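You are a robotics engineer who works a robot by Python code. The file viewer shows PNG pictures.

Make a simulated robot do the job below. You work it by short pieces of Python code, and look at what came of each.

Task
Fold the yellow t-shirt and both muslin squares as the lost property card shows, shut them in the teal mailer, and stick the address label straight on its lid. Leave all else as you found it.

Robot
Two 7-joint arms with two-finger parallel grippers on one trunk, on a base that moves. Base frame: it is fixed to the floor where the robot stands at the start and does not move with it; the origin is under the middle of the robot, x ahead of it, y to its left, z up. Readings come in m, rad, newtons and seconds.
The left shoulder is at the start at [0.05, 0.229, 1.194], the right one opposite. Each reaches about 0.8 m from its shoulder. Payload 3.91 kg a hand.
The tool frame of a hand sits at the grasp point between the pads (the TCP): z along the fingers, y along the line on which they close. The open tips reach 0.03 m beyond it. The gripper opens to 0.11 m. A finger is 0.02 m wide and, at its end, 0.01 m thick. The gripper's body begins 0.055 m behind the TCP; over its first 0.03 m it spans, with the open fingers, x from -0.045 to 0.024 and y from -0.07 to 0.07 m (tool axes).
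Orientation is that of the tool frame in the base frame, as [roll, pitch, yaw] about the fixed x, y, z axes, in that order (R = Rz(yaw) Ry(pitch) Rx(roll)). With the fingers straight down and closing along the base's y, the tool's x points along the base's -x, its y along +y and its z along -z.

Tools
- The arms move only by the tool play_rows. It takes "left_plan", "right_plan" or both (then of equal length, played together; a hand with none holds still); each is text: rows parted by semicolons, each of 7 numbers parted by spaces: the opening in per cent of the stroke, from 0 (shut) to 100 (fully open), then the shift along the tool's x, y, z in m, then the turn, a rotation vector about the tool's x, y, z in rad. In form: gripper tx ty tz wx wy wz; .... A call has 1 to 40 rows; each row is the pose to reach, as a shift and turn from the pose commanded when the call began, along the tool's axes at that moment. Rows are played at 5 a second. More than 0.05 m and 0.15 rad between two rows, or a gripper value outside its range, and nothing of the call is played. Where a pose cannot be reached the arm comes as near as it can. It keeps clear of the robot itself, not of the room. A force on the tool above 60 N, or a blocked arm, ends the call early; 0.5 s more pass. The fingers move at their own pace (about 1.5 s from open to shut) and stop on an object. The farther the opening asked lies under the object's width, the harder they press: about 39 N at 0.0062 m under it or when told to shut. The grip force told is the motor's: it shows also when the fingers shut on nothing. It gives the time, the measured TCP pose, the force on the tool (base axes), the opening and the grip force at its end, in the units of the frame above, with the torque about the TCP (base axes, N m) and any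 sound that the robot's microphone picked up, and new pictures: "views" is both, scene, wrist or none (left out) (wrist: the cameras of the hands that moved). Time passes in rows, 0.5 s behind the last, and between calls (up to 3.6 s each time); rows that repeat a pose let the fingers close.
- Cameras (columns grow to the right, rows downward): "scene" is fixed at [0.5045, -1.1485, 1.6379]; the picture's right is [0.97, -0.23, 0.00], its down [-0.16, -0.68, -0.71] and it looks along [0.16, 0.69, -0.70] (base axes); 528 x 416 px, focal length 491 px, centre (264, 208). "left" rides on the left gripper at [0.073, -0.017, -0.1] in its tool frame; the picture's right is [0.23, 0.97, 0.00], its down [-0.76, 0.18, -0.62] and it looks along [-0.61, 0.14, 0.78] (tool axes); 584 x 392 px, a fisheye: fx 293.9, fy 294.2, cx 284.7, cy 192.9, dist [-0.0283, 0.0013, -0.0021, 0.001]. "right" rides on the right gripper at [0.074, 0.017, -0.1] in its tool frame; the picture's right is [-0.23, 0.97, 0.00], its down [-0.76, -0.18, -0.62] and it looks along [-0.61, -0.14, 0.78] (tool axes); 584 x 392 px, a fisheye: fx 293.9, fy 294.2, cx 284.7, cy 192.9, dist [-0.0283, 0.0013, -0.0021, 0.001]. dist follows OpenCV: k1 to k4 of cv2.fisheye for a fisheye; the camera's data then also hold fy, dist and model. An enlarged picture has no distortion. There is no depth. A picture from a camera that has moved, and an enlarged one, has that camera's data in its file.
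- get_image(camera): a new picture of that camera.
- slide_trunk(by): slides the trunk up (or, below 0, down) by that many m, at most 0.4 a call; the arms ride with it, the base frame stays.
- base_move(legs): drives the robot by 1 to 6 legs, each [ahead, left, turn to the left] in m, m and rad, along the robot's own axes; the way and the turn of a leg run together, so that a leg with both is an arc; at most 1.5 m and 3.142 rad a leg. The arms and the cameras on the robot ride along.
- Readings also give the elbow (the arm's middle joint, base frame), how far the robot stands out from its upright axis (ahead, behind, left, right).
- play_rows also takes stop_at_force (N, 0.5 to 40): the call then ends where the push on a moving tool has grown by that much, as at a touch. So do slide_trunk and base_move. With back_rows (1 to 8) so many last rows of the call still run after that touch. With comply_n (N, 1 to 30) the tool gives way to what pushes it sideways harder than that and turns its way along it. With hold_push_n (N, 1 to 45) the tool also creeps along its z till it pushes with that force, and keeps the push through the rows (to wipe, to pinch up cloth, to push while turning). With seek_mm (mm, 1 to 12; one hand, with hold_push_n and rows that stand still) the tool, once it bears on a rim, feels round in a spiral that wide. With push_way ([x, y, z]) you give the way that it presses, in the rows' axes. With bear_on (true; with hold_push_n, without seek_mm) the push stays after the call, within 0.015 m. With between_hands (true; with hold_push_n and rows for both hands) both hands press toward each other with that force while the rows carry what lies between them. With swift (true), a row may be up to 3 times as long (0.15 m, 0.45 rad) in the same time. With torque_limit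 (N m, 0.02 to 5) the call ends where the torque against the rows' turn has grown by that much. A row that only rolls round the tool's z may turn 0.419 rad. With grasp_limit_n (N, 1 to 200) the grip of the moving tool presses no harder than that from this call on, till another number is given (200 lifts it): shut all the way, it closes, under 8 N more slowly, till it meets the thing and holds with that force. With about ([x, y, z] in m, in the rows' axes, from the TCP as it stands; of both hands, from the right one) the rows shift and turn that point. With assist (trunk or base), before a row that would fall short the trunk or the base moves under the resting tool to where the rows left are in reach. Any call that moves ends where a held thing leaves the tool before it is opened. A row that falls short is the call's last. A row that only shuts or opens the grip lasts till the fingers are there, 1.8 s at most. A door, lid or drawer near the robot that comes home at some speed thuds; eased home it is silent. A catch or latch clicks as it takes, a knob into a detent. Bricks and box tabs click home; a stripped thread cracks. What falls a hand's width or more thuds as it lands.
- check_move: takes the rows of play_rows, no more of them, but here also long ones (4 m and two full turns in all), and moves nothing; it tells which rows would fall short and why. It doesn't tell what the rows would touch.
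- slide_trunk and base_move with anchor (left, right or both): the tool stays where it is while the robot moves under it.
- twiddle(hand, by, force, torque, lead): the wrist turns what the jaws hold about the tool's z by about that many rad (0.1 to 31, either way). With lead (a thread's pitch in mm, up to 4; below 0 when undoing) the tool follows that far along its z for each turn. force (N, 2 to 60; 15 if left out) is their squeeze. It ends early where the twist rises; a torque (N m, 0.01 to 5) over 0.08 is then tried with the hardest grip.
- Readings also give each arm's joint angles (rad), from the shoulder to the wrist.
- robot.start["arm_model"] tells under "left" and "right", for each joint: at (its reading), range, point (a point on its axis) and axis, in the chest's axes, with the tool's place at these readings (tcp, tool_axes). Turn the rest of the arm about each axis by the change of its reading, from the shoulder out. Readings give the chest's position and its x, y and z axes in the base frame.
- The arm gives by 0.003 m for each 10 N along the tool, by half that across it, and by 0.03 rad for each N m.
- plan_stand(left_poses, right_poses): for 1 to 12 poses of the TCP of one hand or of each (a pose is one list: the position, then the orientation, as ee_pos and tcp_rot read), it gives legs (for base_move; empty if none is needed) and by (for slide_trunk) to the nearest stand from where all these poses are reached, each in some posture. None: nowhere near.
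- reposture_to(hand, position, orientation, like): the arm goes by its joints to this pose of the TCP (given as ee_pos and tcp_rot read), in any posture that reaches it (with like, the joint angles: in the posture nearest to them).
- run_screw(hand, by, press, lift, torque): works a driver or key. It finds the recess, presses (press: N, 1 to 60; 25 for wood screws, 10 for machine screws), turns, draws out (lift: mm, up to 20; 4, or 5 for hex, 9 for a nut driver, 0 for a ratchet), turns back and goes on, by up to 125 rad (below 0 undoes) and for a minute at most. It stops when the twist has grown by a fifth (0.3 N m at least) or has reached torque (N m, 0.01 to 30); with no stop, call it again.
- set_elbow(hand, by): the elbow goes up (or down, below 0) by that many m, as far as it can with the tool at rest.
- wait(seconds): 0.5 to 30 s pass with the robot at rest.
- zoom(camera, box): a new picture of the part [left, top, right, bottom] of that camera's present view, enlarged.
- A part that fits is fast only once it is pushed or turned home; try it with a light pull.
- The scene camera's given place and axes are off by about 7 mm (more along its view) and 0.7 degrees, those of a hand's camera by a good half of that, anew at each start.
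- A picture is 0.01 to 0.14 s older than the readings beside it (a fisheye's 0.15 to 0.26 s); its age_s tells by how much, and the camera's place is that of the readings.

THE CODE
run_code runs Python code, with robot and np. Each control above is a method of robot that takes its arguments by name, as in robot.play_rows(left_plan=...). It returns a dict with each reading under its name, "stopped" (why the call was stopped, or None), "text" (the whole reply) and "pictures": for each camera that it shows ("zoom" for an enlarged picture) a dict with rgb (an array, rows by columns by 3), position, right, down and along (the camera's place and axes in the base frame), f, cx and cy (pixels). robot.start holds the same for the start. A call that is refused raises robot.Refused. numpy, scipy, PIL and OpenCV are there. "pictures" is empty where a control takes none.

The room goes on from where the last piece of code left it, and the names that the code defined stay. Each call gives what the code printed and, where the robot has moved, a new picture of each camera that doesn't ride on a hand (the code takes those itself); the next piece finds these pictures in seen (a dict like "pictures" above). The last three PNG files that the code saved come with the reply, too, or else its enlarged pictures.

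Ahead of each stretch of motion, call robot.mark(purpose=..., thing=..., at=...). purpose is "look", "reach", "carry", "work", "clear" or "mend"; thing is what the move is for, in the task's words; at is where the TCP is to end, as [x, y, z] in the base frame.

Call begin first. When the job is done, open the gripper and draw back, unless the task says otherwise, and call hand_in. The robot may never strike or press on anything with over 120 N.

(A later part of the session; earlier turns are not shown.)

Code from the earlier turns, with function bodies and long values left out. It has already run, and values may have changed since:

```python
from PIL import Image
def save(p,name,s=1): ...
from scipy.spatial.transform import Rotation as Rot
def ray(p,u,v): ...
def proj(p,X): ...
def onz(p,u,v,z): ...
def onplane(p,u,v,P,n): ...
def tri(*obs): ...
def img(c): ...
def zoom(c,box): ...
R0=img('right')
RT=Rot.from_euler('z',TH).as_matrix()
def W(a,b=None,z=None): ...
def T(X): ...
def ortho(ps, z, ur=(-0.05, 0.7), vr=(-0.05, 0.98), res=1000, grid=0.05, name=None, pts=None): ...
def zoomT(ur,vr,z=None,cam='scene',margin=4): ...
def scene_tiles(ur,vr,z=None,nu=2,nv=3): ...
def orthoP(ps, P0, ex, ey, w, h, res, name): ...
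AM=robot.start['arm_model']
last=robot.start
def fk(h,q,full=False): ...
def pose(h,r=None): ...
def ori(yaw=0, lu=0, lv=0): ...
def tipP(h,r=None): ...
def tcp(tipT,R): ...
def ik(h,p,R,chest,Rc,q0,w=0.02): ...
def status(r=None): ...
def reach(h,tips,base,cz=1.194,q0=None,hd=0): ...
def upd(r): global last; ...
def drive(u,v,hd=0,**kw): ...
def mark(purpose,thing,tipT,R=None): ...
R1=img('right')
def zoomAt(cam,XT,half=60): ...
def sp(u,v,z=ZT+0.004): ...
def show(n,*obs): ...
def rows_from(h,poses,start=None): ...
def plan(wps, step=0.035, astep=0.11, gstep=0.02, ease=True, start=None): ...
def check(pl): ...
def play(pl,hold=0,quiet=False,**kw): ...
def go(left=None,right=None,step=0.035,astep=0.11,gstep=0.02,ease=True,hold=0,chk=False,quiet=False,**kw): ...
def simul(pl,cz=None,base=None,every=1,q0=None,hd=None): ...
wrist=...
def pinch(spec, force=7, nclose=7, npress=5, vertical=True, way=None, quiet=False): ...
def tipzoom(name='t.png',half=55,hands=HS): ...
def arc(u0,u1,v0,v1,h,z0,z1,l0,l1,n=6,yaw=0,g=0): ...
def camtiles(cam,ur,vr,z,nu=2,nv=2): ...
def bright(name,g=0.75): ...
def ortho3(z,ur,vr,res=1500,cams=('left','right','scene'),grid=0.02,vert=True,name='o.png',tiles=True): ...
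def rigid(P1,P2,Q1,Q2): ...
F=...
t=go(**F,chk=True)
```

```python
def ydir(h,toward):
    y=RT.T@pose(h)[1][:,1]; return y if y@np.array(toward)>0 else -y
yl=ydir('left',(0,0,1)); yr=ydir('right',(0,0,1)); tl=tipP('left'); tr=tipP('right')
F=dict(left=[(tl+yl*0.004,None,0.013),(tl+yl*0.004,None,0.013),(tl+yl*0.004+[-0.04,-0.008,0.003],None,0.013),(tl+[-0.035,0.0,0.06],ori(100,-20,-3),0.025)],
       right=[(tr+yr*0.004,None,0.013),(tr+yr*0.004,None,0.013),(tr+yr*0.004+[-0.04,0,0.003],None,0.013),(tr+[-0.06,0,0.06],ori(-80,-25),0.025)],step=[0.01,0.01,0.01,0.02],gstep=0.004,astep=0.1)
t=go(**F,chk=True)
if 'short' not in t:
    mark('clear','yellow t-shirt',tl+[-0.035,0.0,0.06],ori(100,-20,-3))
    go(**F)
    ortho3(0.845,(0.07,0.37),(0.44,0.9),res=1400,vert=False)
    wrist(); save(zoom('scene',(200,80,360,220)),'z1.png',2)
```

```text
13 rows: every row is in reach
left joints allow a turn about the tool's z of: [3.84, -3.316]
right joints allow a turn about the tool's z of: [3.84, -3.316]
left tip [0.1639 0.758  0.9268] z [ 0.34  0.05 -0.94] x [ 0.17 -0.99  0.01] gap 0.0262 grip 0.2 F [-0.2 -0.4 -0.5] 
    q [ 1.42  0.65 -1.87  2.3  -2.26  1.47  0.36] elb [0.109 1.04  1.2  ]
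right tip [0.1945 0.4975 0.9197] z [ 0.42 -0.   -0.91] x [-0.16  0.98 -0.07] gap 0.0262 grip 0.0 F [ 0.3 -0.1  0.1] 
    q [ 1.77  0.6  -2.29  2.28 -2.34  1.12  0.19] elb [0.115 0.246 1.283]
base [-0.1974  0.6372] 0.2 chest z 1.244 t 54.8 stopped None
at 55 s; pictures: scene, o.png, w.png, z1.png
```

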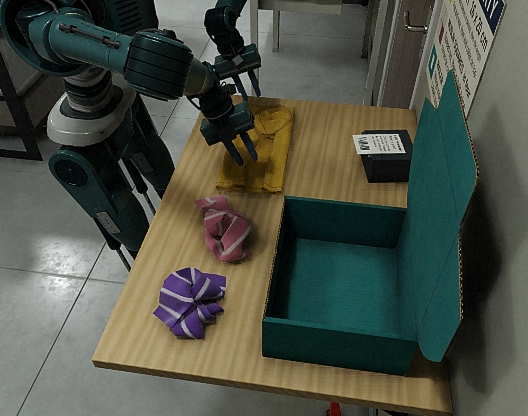

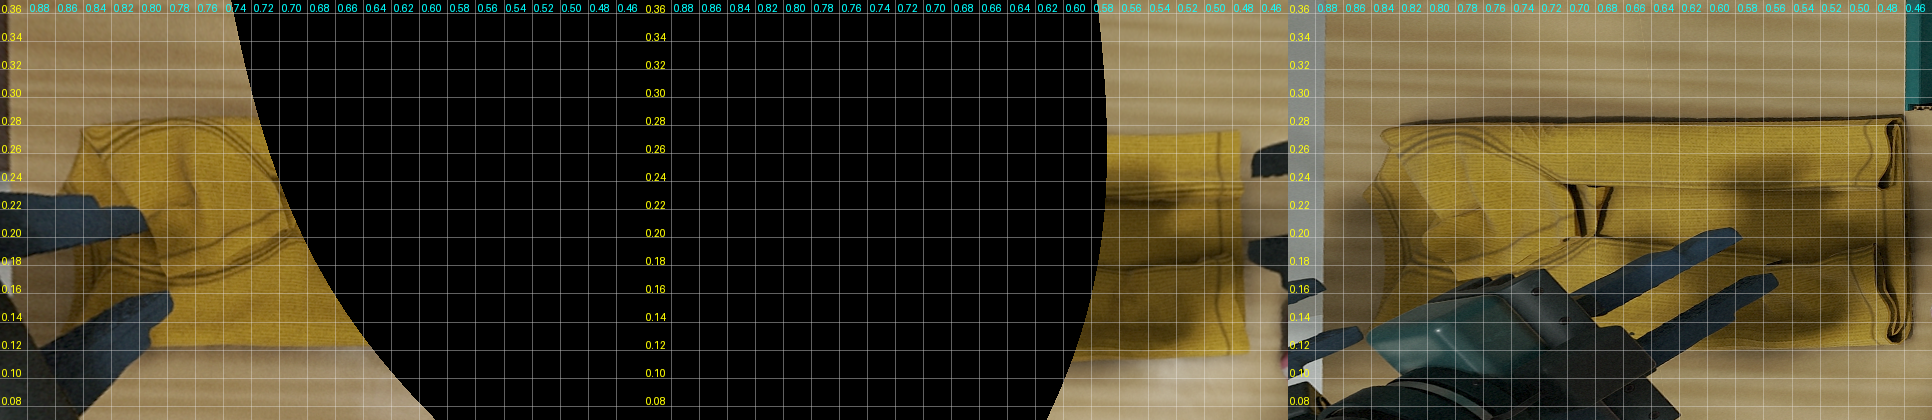

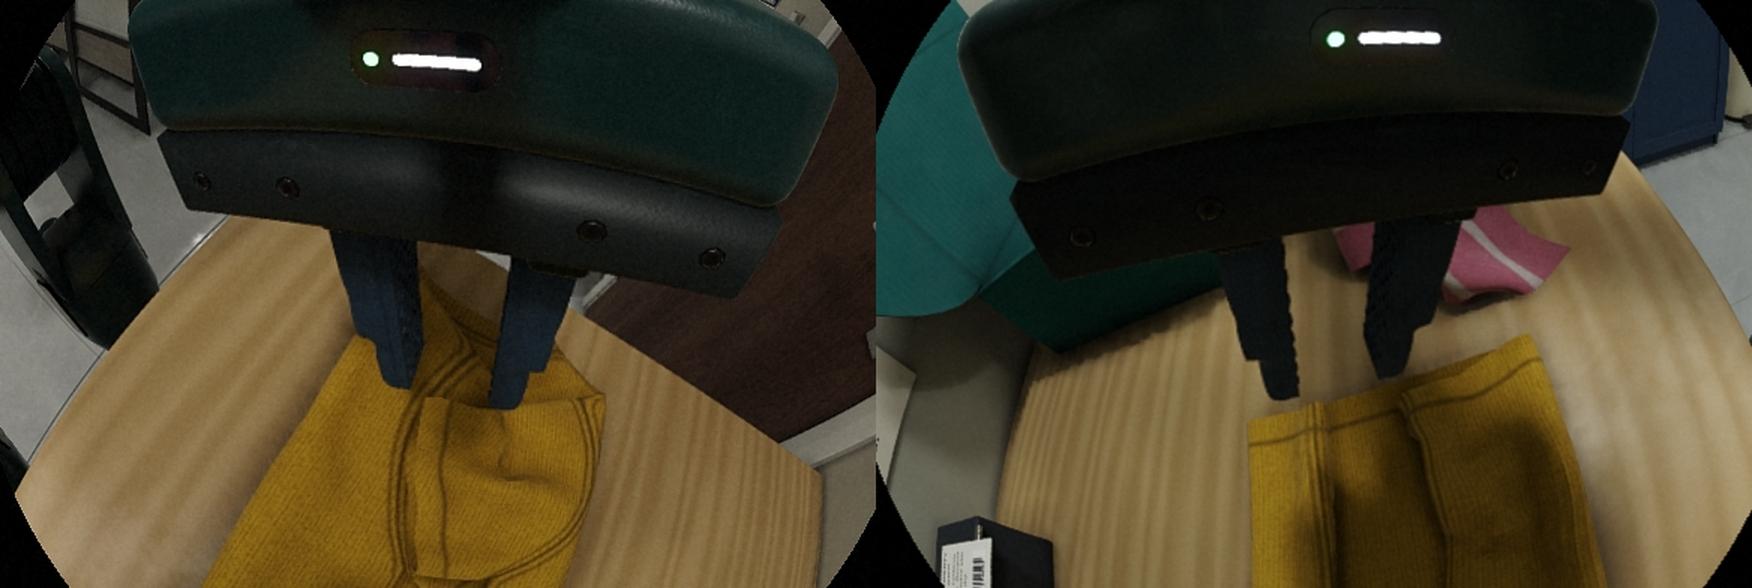

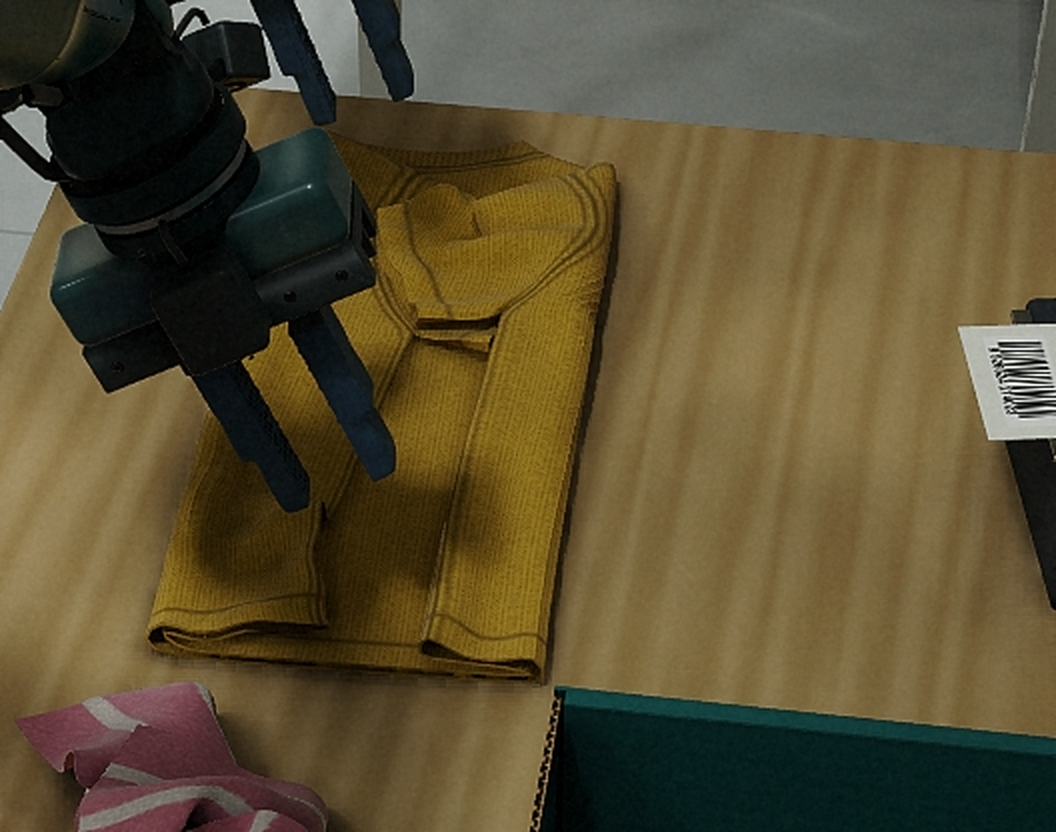

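```python
def ikm(h,p,R,ch,Rc,q):
    q,e,a=ik(h,p,R,ch,Rc,q,w=0.02)
    lim=np.array(AM[h]['range']); m=np.min(np.minimum(q-lim[:,0],lim[:,1]-q)[[3,4,5,6]])
    return q,e,a,m
QN={'left':np.array([1.5,0.5,-1.8,1.5,-1.6,1.3,0.]),'right':np.array([1.5,0.5,-1.8,1.5,-1.6,1.3,0.])}
def tryposes(poses,base,cz,hd=0,verbose=False,q7=None):
    Rc=RT@Rot.from_euler('z',hd,degrees=True).as_matrix(); ch=W(base[0],base[1],cz); out=[]
    for h,L in poses.items():
        q=QN[h].copy(); q[6]=(q7 or {}).get(h,0)
        for t,R in L:
            q,e,a,m=ikm(h,tcp(t,R),R,ch,Rc,q); out.append((e,a,m,q[3]))
            if verbose: print(h,np.round(t,3),'err %.3f %.2f'%(e,a),q.round(2),'elb',T(ch+Rc@fk(h,q,True)[2][3]).round(2))
    o=np.array(out); return o[:,0].max(),o[:,1].max(),o[:,2].min(),o[:,3].min()
PS={'left':[((0.262,0.508,0.845),ori(180,4,0)),((0.262,0.66,0.93),ori(180,4,20)),((0.262,0.797,0.872),ori(180,4,38))],
    'right':[((0.142,0.508,0.845),ori(0,-4,0)),((0.142,0.66,0.93),ori(0,-4,20)),((0.142,0.797,0.872),ori(0,-4,38))]}
for hd in (-15,0,15):
  for bv in (0.64,0.70,0.76):
    for cz in (1.17,1.244):
        print(hd,bv,cz,np.round(tryposes(PS,(-0.197,bv),cz,hd,q7={'left':1.5,'right':-1.5}),3))
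print('cabinet')
show('cab top front-left corner',(R0,75/2,441/2),(R1,143/2,464/2))
show('cab knob',(R0,55/2,119/2),(R1,49/2,147/2))
print(T(onz(R0,256/2,205/2,0.0)),T(onz(R1,242/2,62/2,0)))
```

```text
-15 0.64 1.17 [0.094 0.426 0.103 1.291]
-15 0.64 1.244 [0.09  0.414 0.113 1.164]
-15 0.7 1.17 [0.06  0.281 0.02  1.012]
-15 0.7 1.244 [0.058 0.269 0.02  0.855]
-15 0.76 1.17 [0.028 0.145 0.02  0.554]
-15 0.76 1.244 [0.026 0.138 0.02  0.446]
0 0.64 1.17 [0.05  0.229 0.02  0.898]
0 0.64 1.244 [0.052 0.231 0.036 0.718]
0 0.7 1.17 [0.017 0.091 0.02  0.755]
0 0.7 1.244 [0.021 0.095 0.02  0.691]
0 0.76 1.17 [0.043 0.198 0.12  0.828]
0 0.76 1.244 [0.05  0.221 0.172 0.768]
15 0.64 1.17 [0.033 0.152 0.02  0.95 ]
15 0.64 1.244 [0.038 0.172 0.02  0.878]
15 0.7 1.17 [0.061 0.278 0.051 1.023]
15 0.7 1.244 [0.067 0.292 0.136 0.952]
15 0.76 1.17 [0.093 0.402 0.063 1.028]
15 0.76 1.244 [0.099 0.41  0.132 0.954]
cabinet
cab top front-left corner [ 0.3776 -0.4032  0.7945] [0.0008, 0.0008]
cab knob [-0.0645 -0.3875  0.6682] [0.001, 0.001]
[ 0.3507 -0.4386  0.    ] [-0.0682 -0.4434  0.    ]
at 55 s; pictures: none, as the robot has not moved
```

```python
PS={'left':[((0.26,0.508,0.845),ori(180,3,0)),((0.26,0.492,0.845),ori(180,3,0)),((0.26,0.63,0.93),ori(180,3,20)),((0.26,0.761,0.872),ori(180,3,35)),((0.26,0.80,0.875),ori(180,3,35))],
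    'right':[((0.143,0.508,0.845),ori(0,-3,0)),((0.143,0.63,0.93),ori(0,-3,15)),((0.143,0.761,0.872),ori(0,-3,28)),((0.143,0.80,0.875),ori(0,-3,26))]}
print(tryposes(PS,(-0.197,0.637),1.244,0,True,q7={'left':1.5,'right':-1.5}))
F=dict(left=[((0.235,0.66,0.93),ori(140,-5,0),0.035),((0.259,0.55,0.905),ori(172,2,0),0.04),((0.26,0.508,0.875),ori(180,3,0),0.04)],
       right=[((0.16,0.50,0.925),ori(-40,-13),0.035),((0.145,0.506,0.905),ori(-8,-5),0.04),((0.143,0.508,0.875),ori(0,-3),0.04)],step=0.035,astep=0.13)
t=go(**F,chk=True)
```

```text
left [0.26  0.508 0.845] err 0.000 0.00 [ 1.28 -0.3  -1.82  0.78 -1.61  1.29  1.11] elb [0.13 0.76 1.16]
left [0.26  0.492 0.845] err 0.000 0.00 [ 1.27 -0.37 -1.81  0.67 -1.6   1.29  1.07] elb [0.12 0.74 1.16]
left [0.26 0.63 0.93] err 0.000 0.00 [ 1.37  0.41 -1.63  1.56 -1.56  1.13  1.12] elb [0.14 0.97 1.18]
left [0.26  0.761 0.872] err 0.000 0.00 [ 1.1   0.81 -1.51  1.57 -1.33  0.95  0.53] elb [0.06 1.08 1.14]
left [0.26  0.8   0.875] err 0.000 0.00 [ 1.09  0.89 -1.48  1.56 -1.28  0.99  0.43] elb [0.04 1.09 1.15]
right [0.143 0.508 0.845] err 0.000 0.00 [ 1.39  0.65 -2.01  2.07 -2.05  1.17 -1.58] elb [0.11 0.24 1.19]
right [0.143 0.63  0.93 ] err 0.000 0.00 [ 1.52  0.09 -1.85  1.81 -1.7   1.58 -1.39] elb [0.16 0.4  1.22]
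right [0.143 0.761 0.872] err 0.014 0.06 [ 1.02 -0.38 -1.57  1.11 -2.22  1.95 -1.66] elb [0.09 0.54 1.1 ]
right [0.143 0.8   0.875] err 0.031 0.14 [ 1.04 -0.38 -1.57  1.14 -2.19  1.85 -1.63] elb [0.09 0.54 1.1 ]
(np.float64(0.031030420329768344), np.float64(0.14304799686556458), np.float64(0.06093211872407367), np.float64(0.670697157481243))
14 rows: every row is in reach
at 55 s; pictures: scene
```

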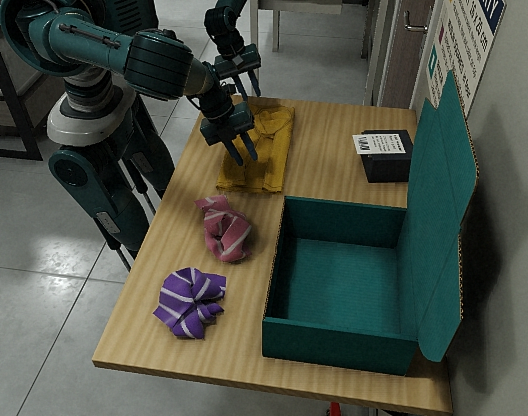

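```python
mark('reach','yellow t-shirt',(0.26,0.508,0.875),ori(180,3,0))
go(**F)
ortho3(0.843,(0.07,0.33),(0.44,0.66),res=2400,vert=False)
wrist(); save(zoom('scene',(180,60,360,220)),'z1.png',2)
```

```text
left joints allow a turn about the tool's z of: [4.014, -1.92]
right joints allow a turn about the tool's z of: [4.712, -1.571]
left tip [0.2586 0.5079 0.8748] z [-0.05  0.   -1.  ] x [ 1.   -0.01 -0.05] gap 0.0399 grip 0.1 F [0.1 0.  0. ] 
    q [ 1.22 -0.26 -1.56  0.86 -1.85  1.45  1.13] elb [0.13  0.769 1.143]
right tip [0.143  0.5075 0.8749] z [ 0.05 -0.   -1.  ] x [-1.   -0.   -0.05] gap 0.0409 grip 0.1 F [ 0.2 -0.   0.1] 
    q [ 1.66  0.58 -2.22  2.13 -1.92  1.03 -1.5 ] elb [0.122 0.253 1.254]
base [-0.1974  0.6372] 0.2 chest z 1.2438 t 58.2 stopped None
at 58 s; pictures: scene, o.png, w.png, z1.png
```

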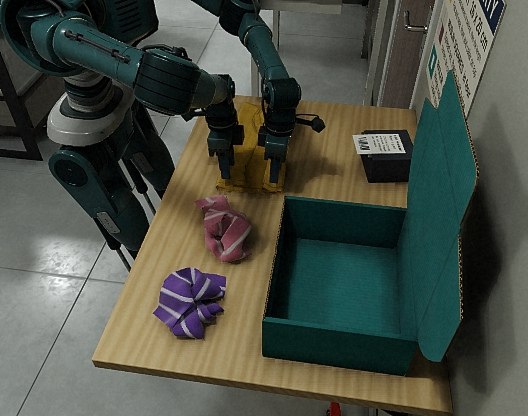

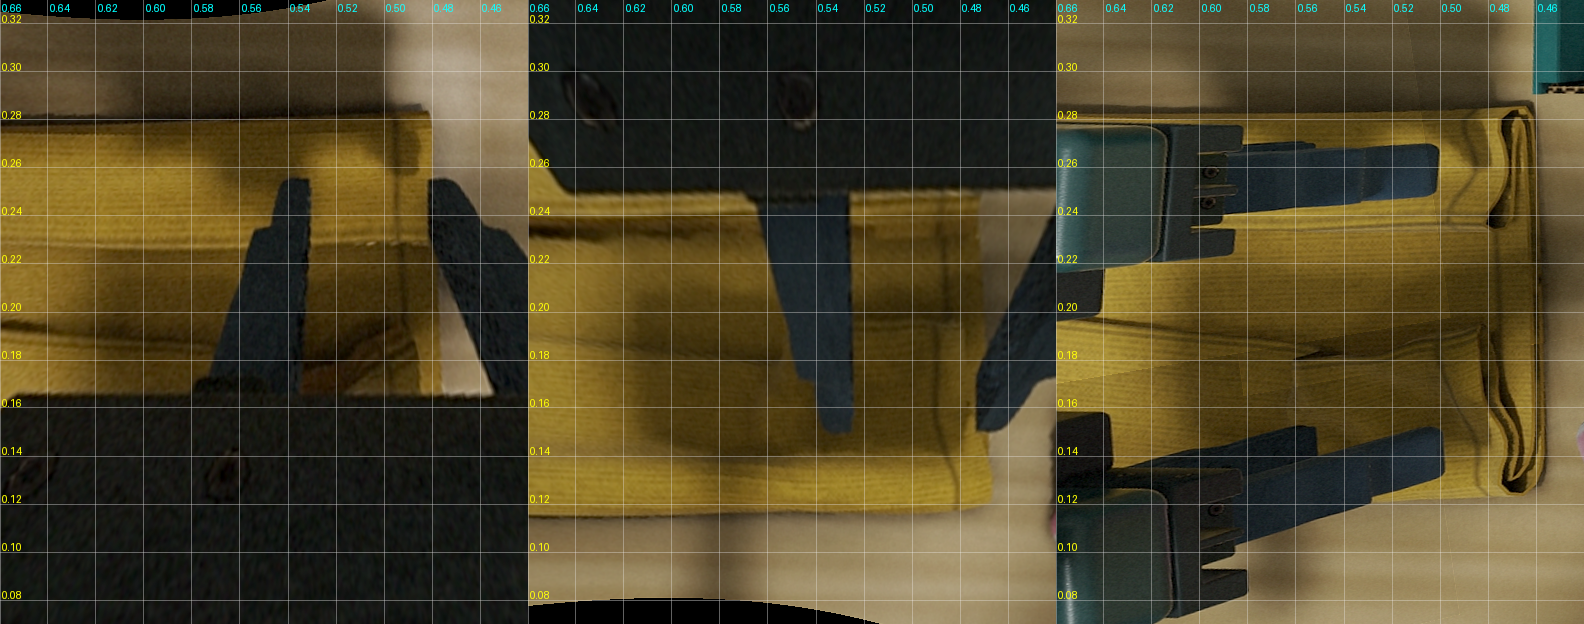

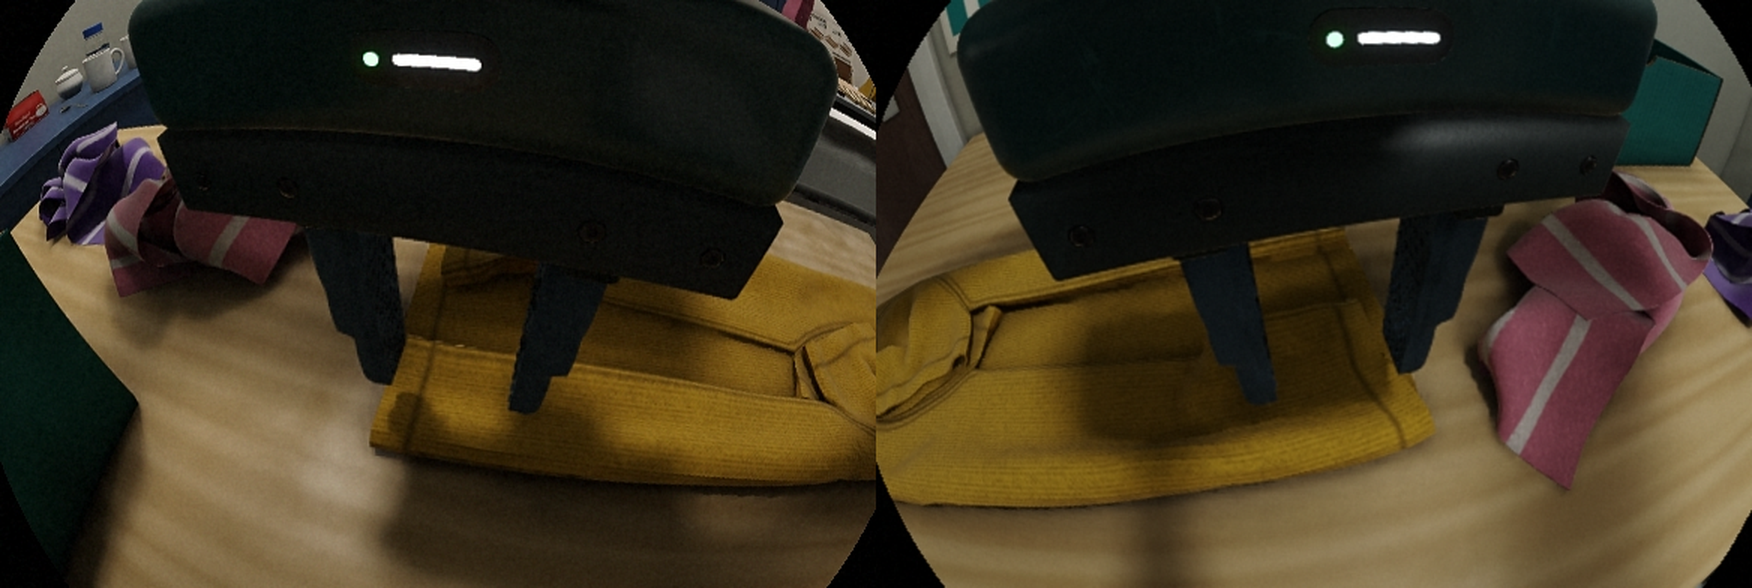

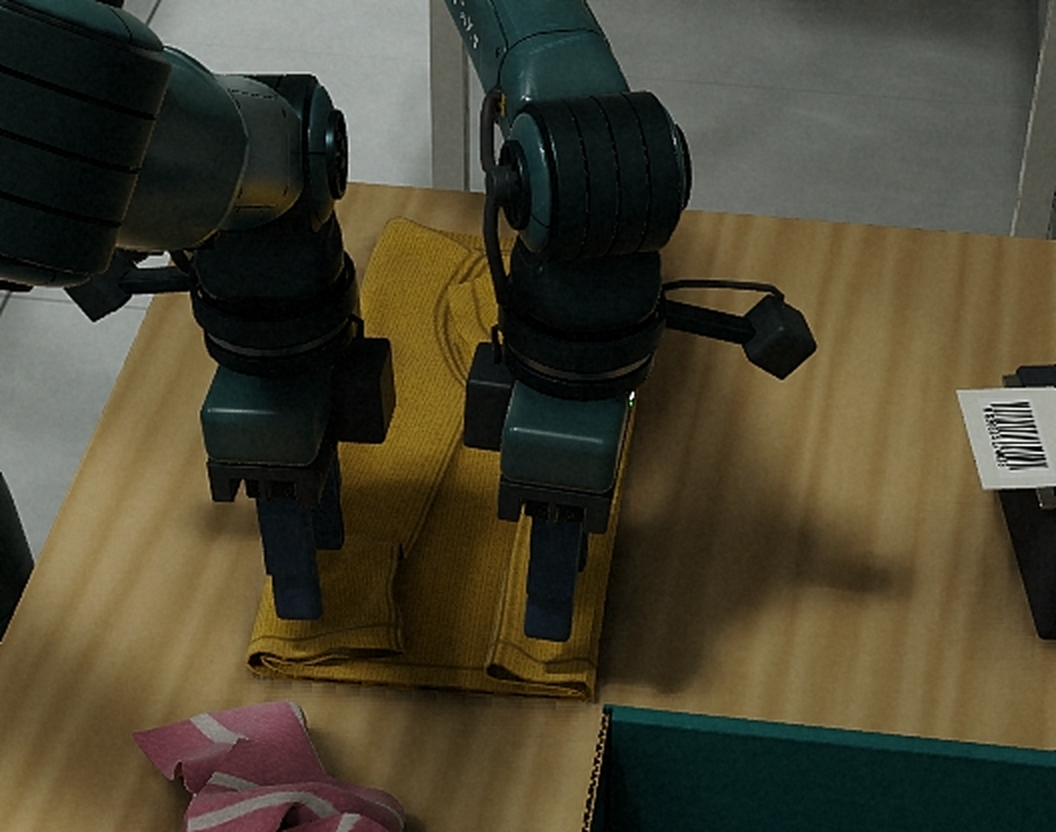

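```python
mark('work','yellow t-shirt',(0.259,0.495,0.846),ori(180,3,0))
go(left=[((0.259,0.506,0.856),None,0.04)],right=[((0.141,0.502,0.856),None,0.04)],step=0.012,quiet=True)
r=pinch({'left':((0,0,0),(0,-0.011,0)),'right':((0,0,0),(0,-0.011,0))},npress=5,nclose=7,vertical=False,force=8)
tipzoom(half=70); save(zoom('scene',(180,60,360,220)),'z1.png',2)
ortho3(0.843,(0.07,0.33),(0.44,0.9),res=1400,vert=False)
```

```text
left joints allow a turn about the tool's z of: [4.014, -1.92]
right joints allow a turn about the tool's z of: [5.411, -1.571]
left tip [0.2588 0.4957 0.844 ] z [-0.05 -0.   -1.  ] x [ 1.   -0.   -0.05] gap 0.0073 grip 14.1 F [0.1 2.3 7.3] 
    q [ 1.17 -0.35 -1.58  0.69 -1.87  1.39  1.06] elb [0.116 0.743 1.132]
right tip [0.1415 0.4935 0.8468] z [ 0.06  0.   -1.  ] x [-1.   -0.   -0.06] gap 0.0073 grip 13.5 F [0.2 2.3 8.5] 
    q [ 1.57  0.62 -2.24  2.1  -2.02  1.01 -1.52] elb [0.114 0.241 1.232]
base [-0.1974  0.6372] 0.2 chest z 1.243 t 62.3 stopped None
at 62 s; pictures: scene, t.png, z1.png, o.png
```

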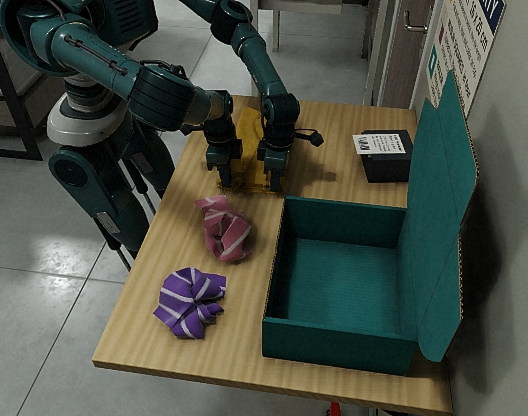

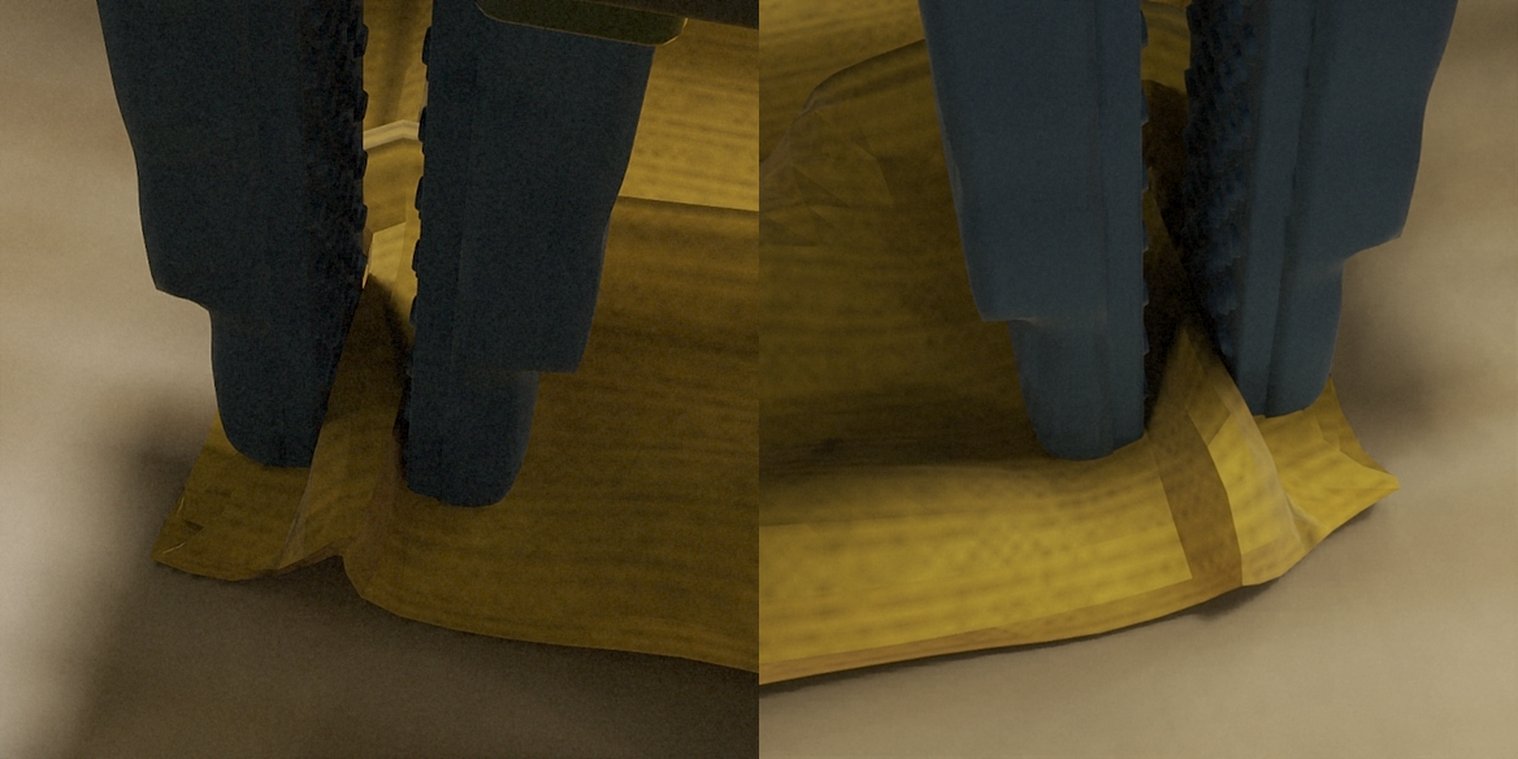

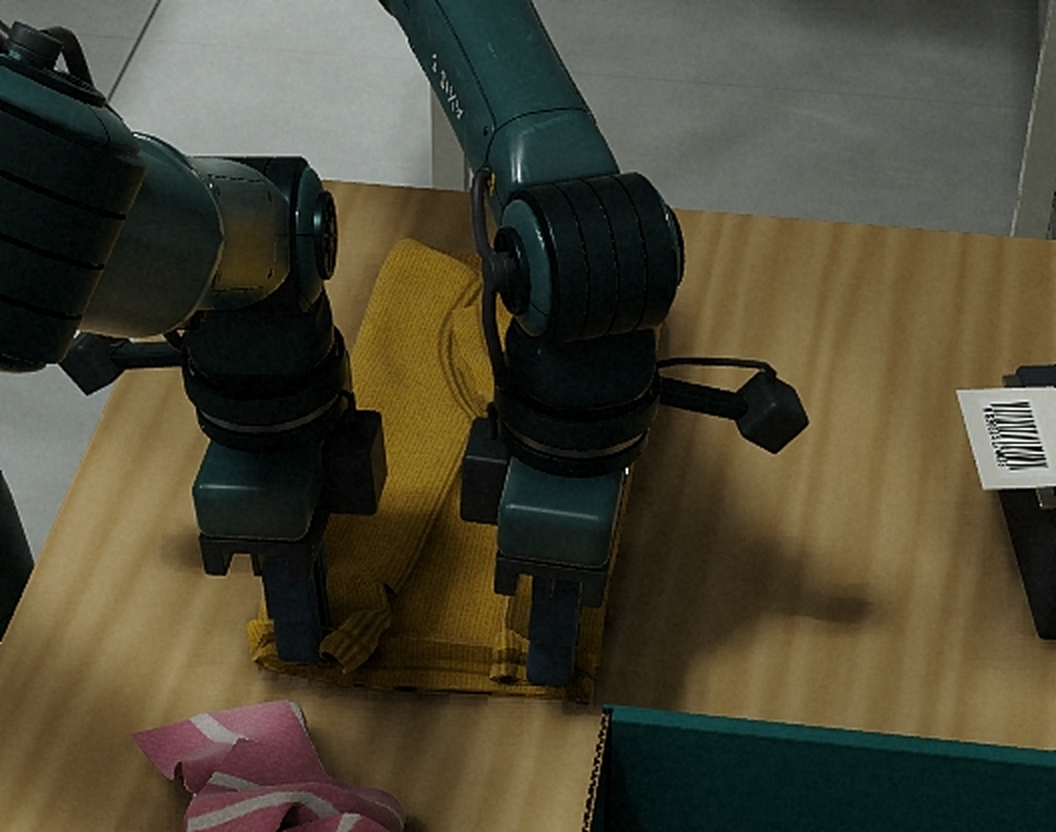

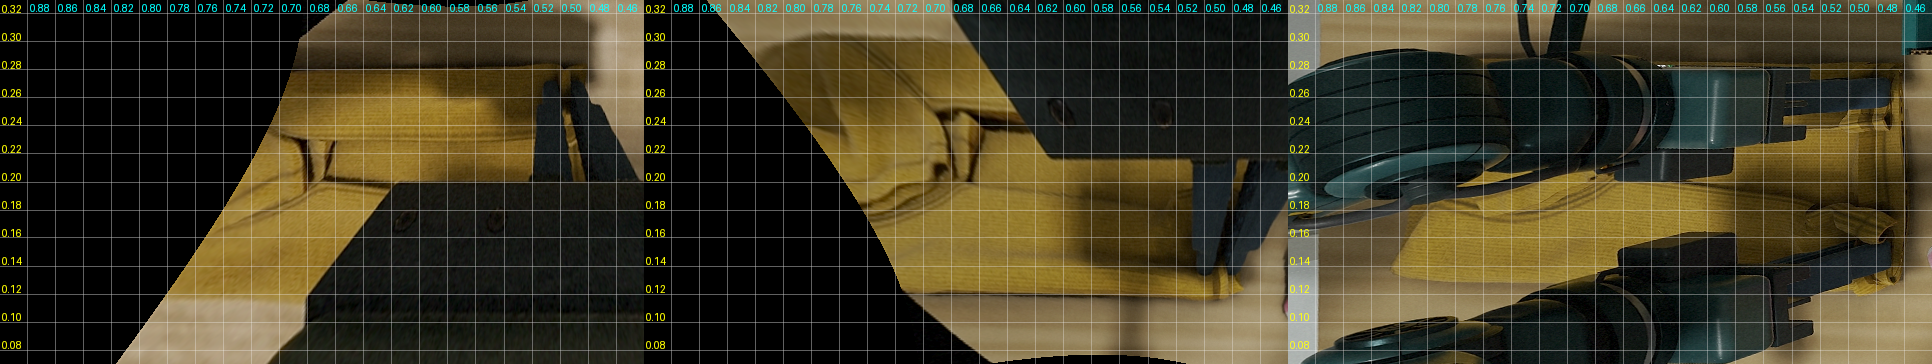

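```python
mark('work','yellow t-shirt',(0.259,0.772,0.878),ori(180,3,35))
go(left=[((0.259,0.508,0.885),ori(180,3,5),0),((0.259,0.565,0.935),ori(180,3,14),0)],right=[((0.141,0.506,0.885),ori(0,-3,5),0),((0.141,0.563,0.935),ori(0,-3,14),0)],step=0.02,quiet=True)
b=T([*last['robot x, y, heading'][:2],0]); drive(b[0],b[1]+0.09); status()
F=dict(left=[((0.259,0.725,0.922),ori(180,3,26),0),((0.259,0.772,0.880),ori(180,3,35),0)],right=[((0.141,0.727,0.922),ori(0,-3,24),0),((0.141,0.776,0.878),ori(0,-3,30),0)],step=0.018)
t=go(**F,chk=True)
if 'short' not in t: go(**F)
save(zoom('scene',(180,40,360,200)),'z1.png',2); wrist()
ortho3(0.85,(0.07,0.33),(0.55,0.9),res=1700,vert=False)
```

```text
left tip [0.2578 0.6564 0.9314] z [-0.05 -0.24 -0.97] x [ 1.   -0.01 -0.05] gap 0.007 grip 12.1 F [0.3 0.2 0.1] 
    q [ 1.23  0.14 -1.43  1.38 -1.78  1.39  1.2 ] elb [0.147 0.982 1.145]
right tip [0.1407 0.6533 0.9317] z [ 0.05 -0.25 -0.97] x [-1.   -0.01 -0.04] gap 0.0073 grip 12.9 F [-0.4  0.1 -0.5] 
    q [ 1.66  0.28 -2.    2.01 -1.67  1.42 -1.41] elb [0.156 0.432 1.264]
base [-0.1941  0.7296] -0.2 chest z 1.2441 t 65.8 stopped None
10 rows: every row is in reach
left joints allow a turn about the tool's z of: [3.665, -2.269]
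right joints allow a turn about the tool's z of: [4.363, -1.396]
left tip [0.2603 0.7711 0.8812] z [-0.05 -0.57 -0.82] x [ 1.   -0.02 -0.05] gap 0.0066 grip 10.7 F [0.8 0.2 0.6] 
    q [ 0.95  0.61 -1.27  1.57 -1.61  1.07  0.77] elb [0.073 1.12  1.095]
right tip [0.1413 0.7748 0.8777] z [ 0.05 -0.5  -0.87] x [-1.   -0.01 -0.06] gap 0.007 grip 11.3 F [-0.5 -0.5 -1. ] 
    q [ 1.46 -0.32 -2.06  1.33 -1.57  1.63 -1.46] elb [0.139 0.616 1.203]
base [-0.194   0.7293] -0.2 chest z 1.2441 t 69.2 stopped None
at 69 s; pictures: scene, z1.png, w.png, o.png
```

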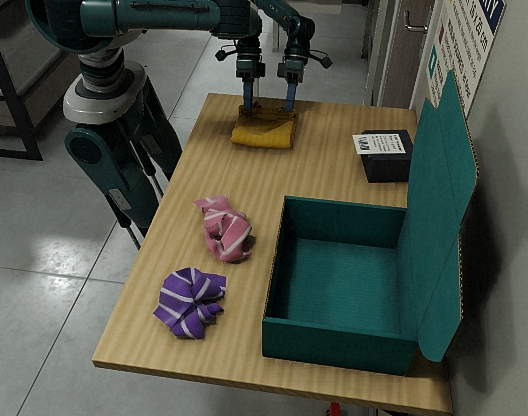

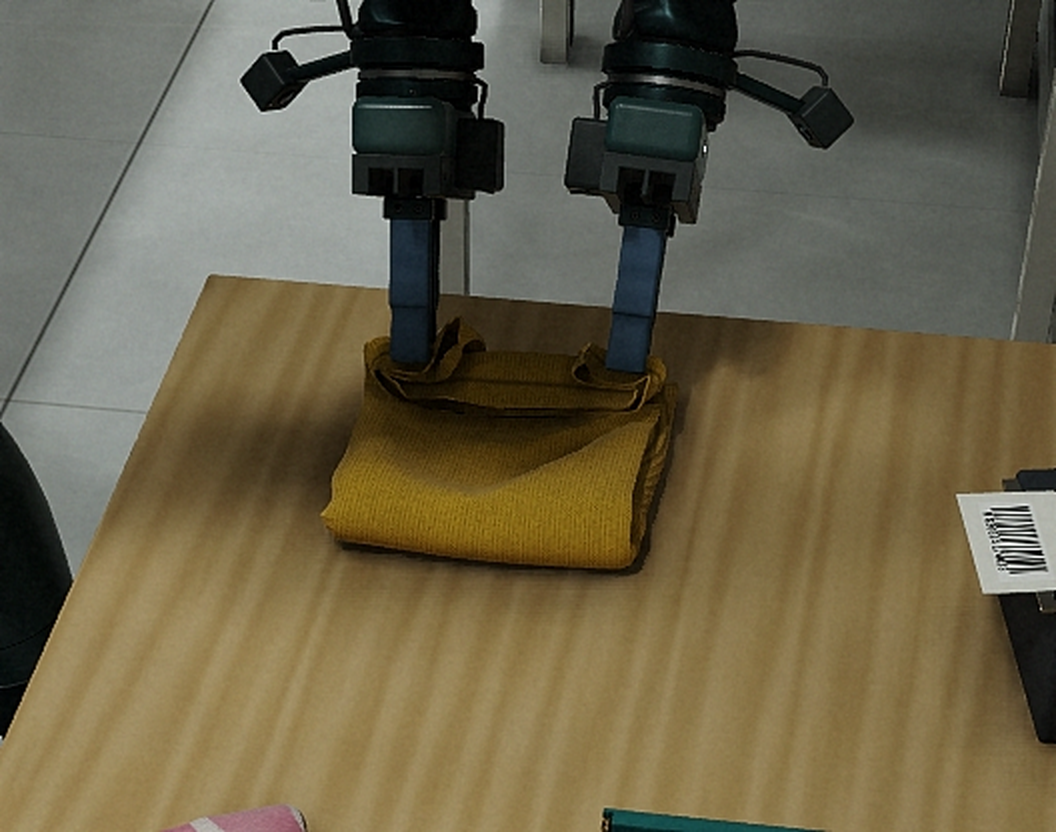

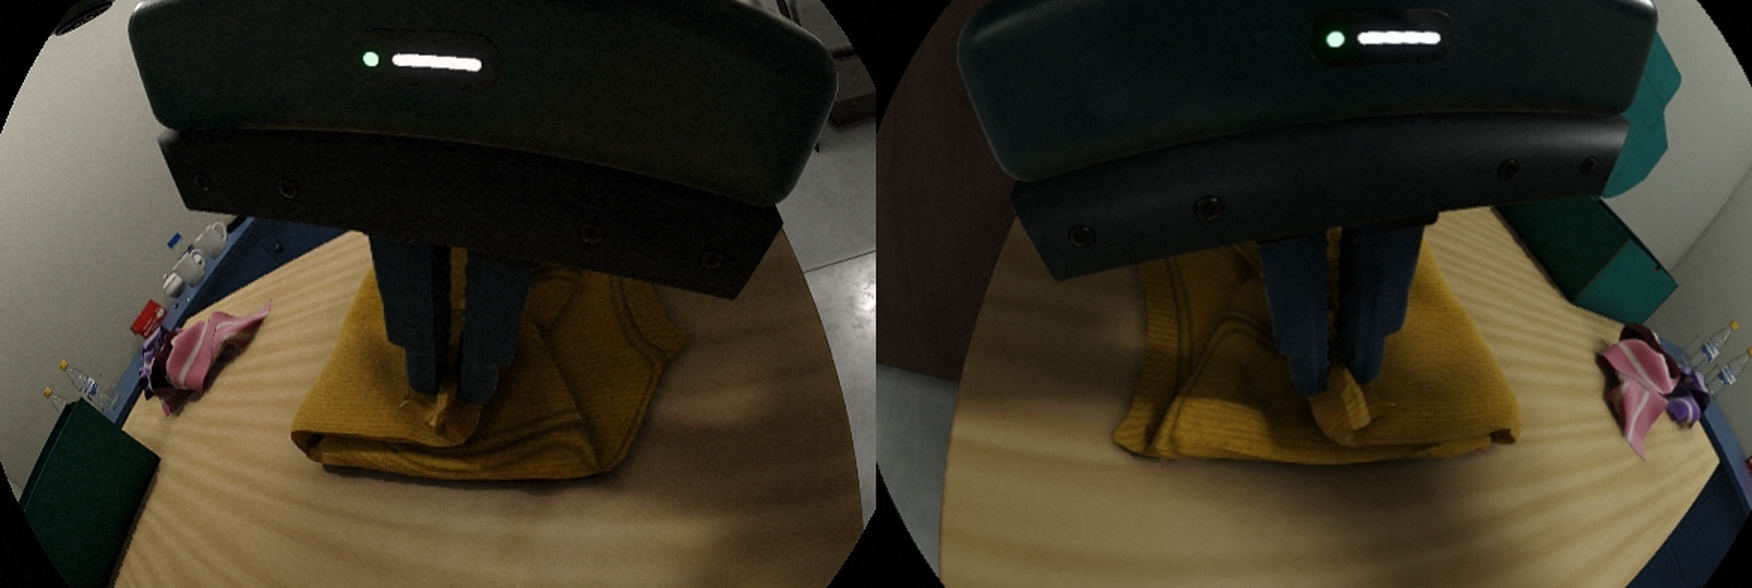

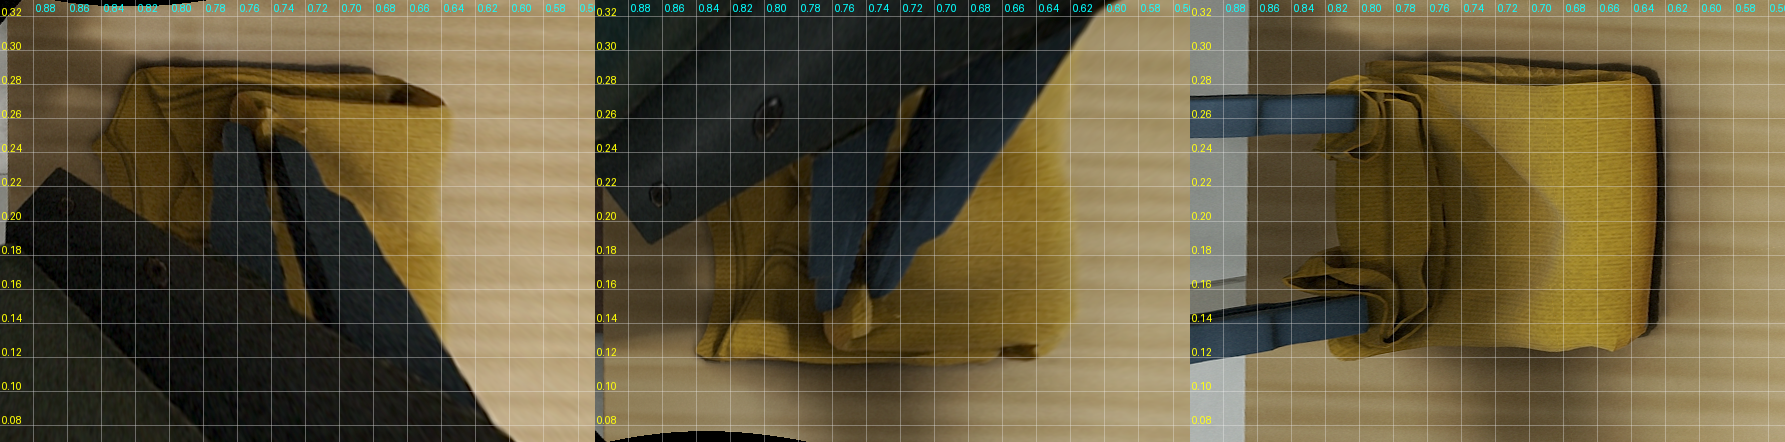

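```python
yl=ydir('left',(0,0,1)); yr=ydir('right',(0,0,1)); tl=tipP('left'); tr=tipP('right')
F=dict(left=[(tl+yl*0.004,None,0.017),((0.261,0.80,0.877),ori(180,3,28),0.017),((0.262,0.835,0.872),ori(180,3,20),0.017),((0.263,0.83,0.90),ori(180,3,10),0.035),((0.264,0.80,0.915),ori(180,3,0),0.055)],
       right=[(tr+yr*0.004,None,0.017),((0.141,0.80,0.876),ori(0,-3,23),0.017),((0.141,0.835,0.871),ori(0,-3,14),0.017),((0.141,0.832,0.90),ori(0,-3,7),0.035),((0.141,0.80,0.915),ori(0,-3,0),0.055)],step=[0.01,0.011,0.011,0.02,0.02],gstep=0.008,astep=0.1)
t=go(**F,chk=True)
if 'short' not in t:
    mark('clear','yellow t-shirt',(0.264,0.80,0.915),ori(180,3,0))
    go(**F)
    save(zoom('scene',(210,70,330,170)),'z1.png',2); wrist()
    ortho3(0.855,(0.07,0.33),(0.58,0.9),res=1900,vert=False)
```

```text
15 rows: every row is in reach
left joints allow a turn about the tool's z of: [4.014, -1.92]
right joints allow a turn about the tool's z of: [4.712, -1.571]
left tip [0.2636 0.8002 0.9139] z [-0.06 -0.   -1.  ] x [ 1.    0.   -0.06] gap 0.0549 grip 0.1 F [0.3 0.1 0. ] 
    q [ 1.23  0.41 -1.46  1.55 -1.83  1.56  1.13] elb [0.131 1.063 1.149]
right tip [0.1408 0.7999 0.9153] z [ 0.05 -0.   -1.  ] x [-1.   -0.   -0.05] gap 0.0556 grip 0.1 F [-0.1 -0.  -0.1] 
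    q [ 1.54  0.01 -1.89  1.75 -1.71  1.27 -1.37] elb [0.163 0.516 1.228]
base [-0.194   0.7293] -0.2 chest z 1.2441 t 72.8 stopped None
at 73 s; pictures: scene, z1.png, w.png, o.png
```

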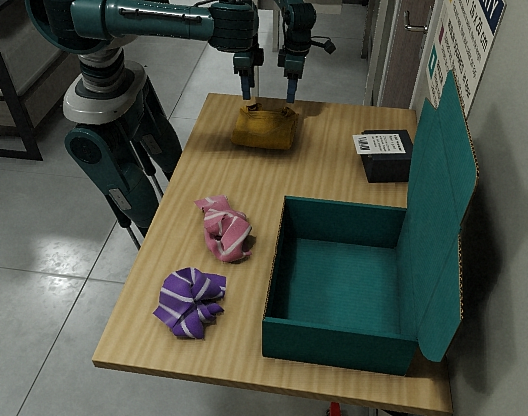

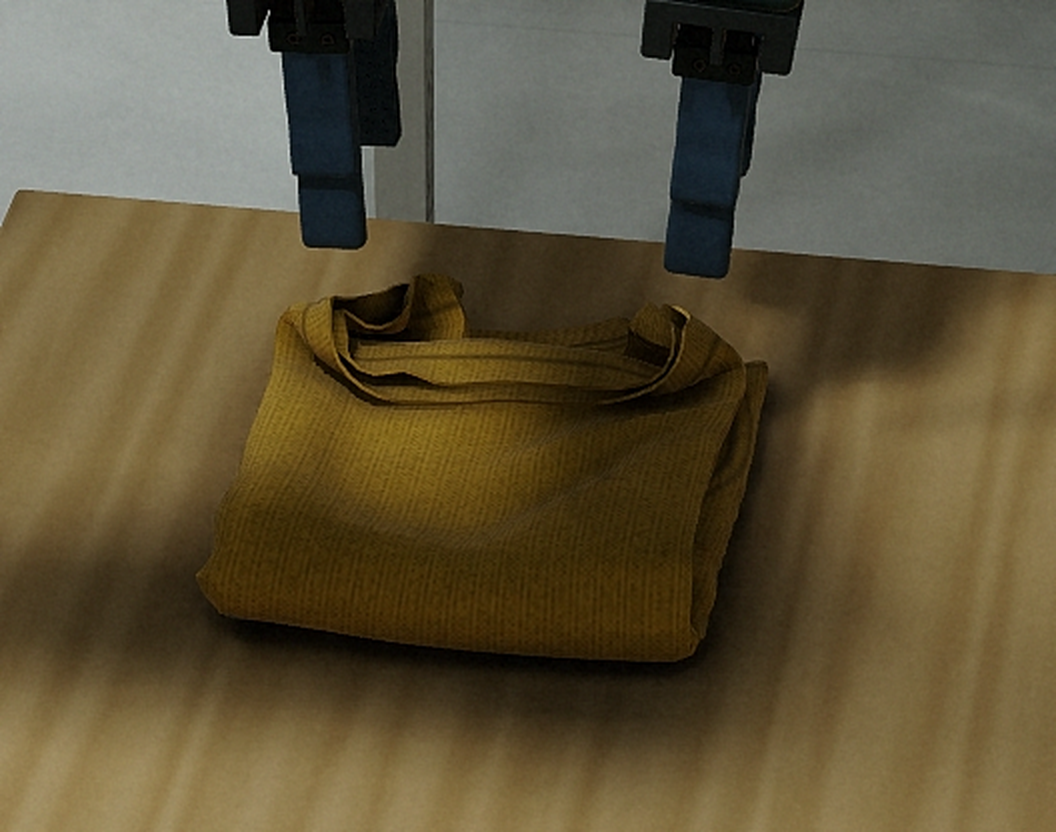

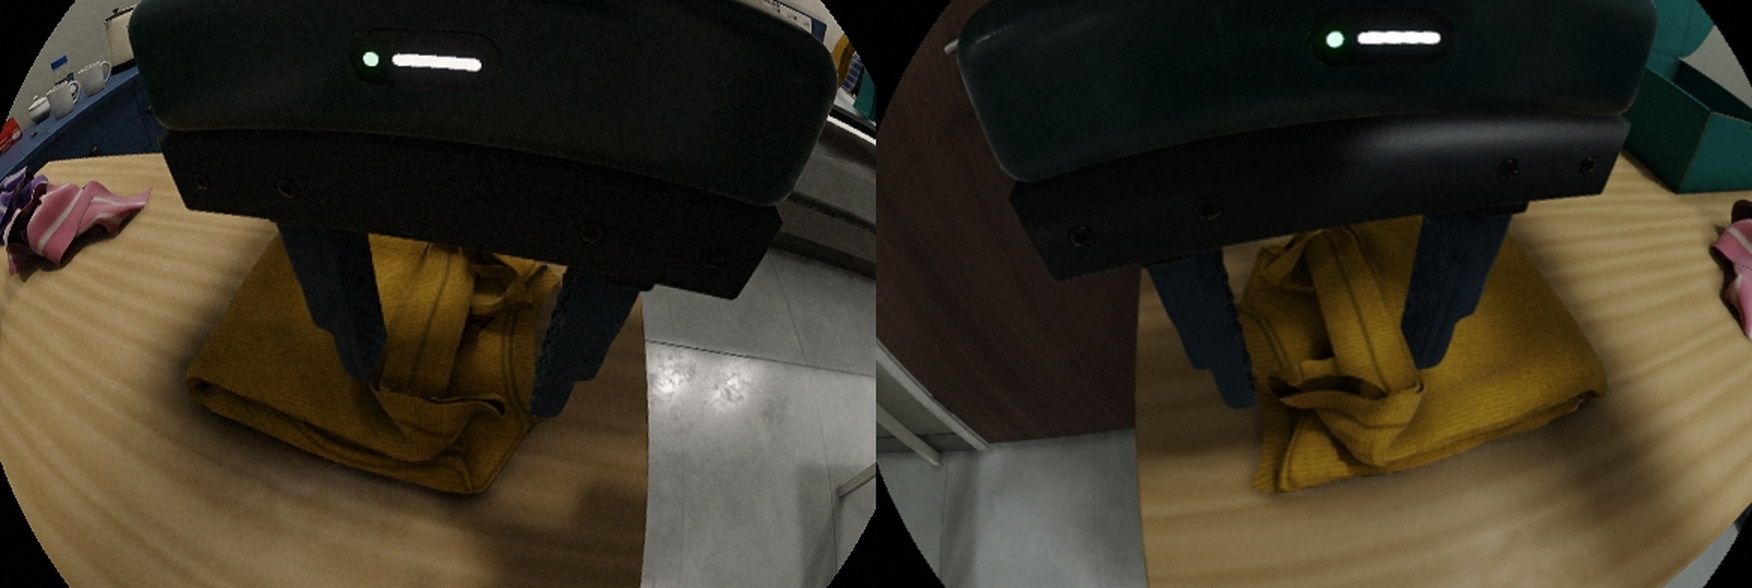

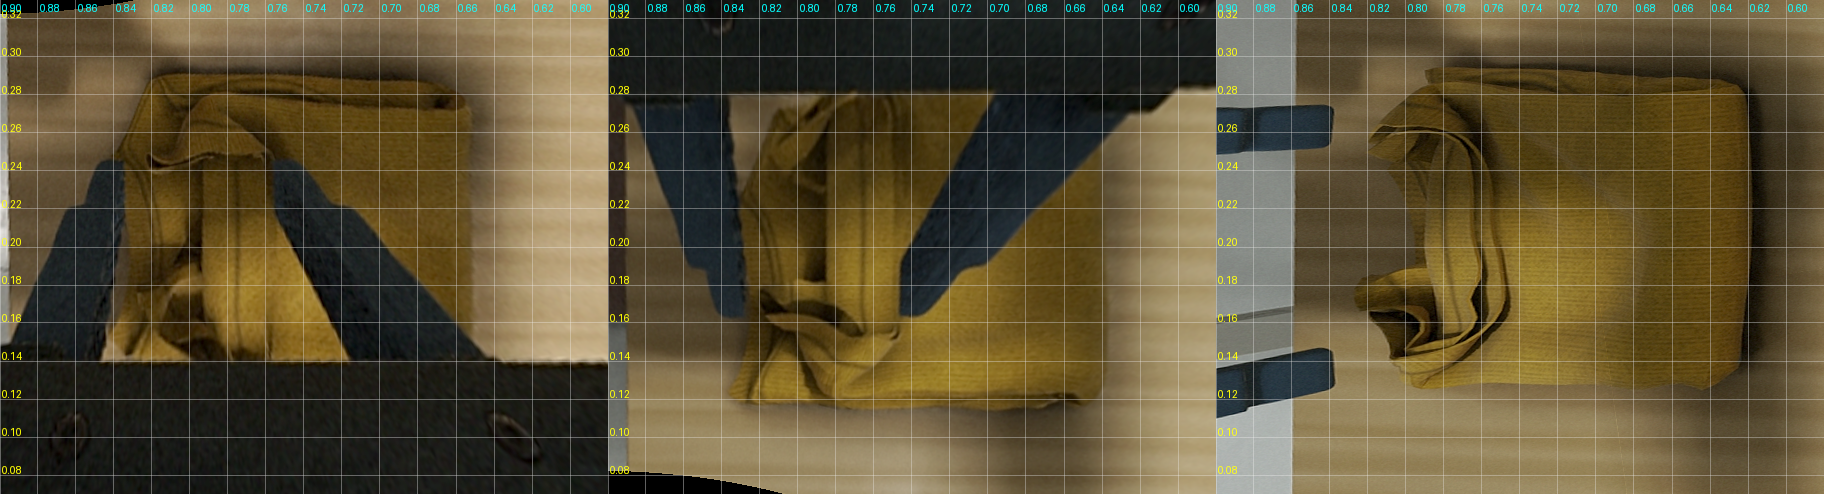

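```python
zs=zoom('scene',(225,95,305,160)); zl=zoomAt('left',(0.21,0.775,0.865),95); zr=zoomAt('right',(0.19,0.775,0.865),95)
def gridpic(p,name,s=1.6,rot=False,g=0.7):
    a=255*(p['rgb']/255.)**g; im=Image.fromarray(a.astype(np.uint8)); w,h=im.size
    im=im.resize((int(w*s),int(h*s)),Image.LANCZOS); im.save(name)
gridpic(zs,'a.png',2); gridpic(zl,'b.png',2); gridpic(zr,'c.png',2)
```

```text
at 73 s; pictures: a.png, b.png, c.png
```

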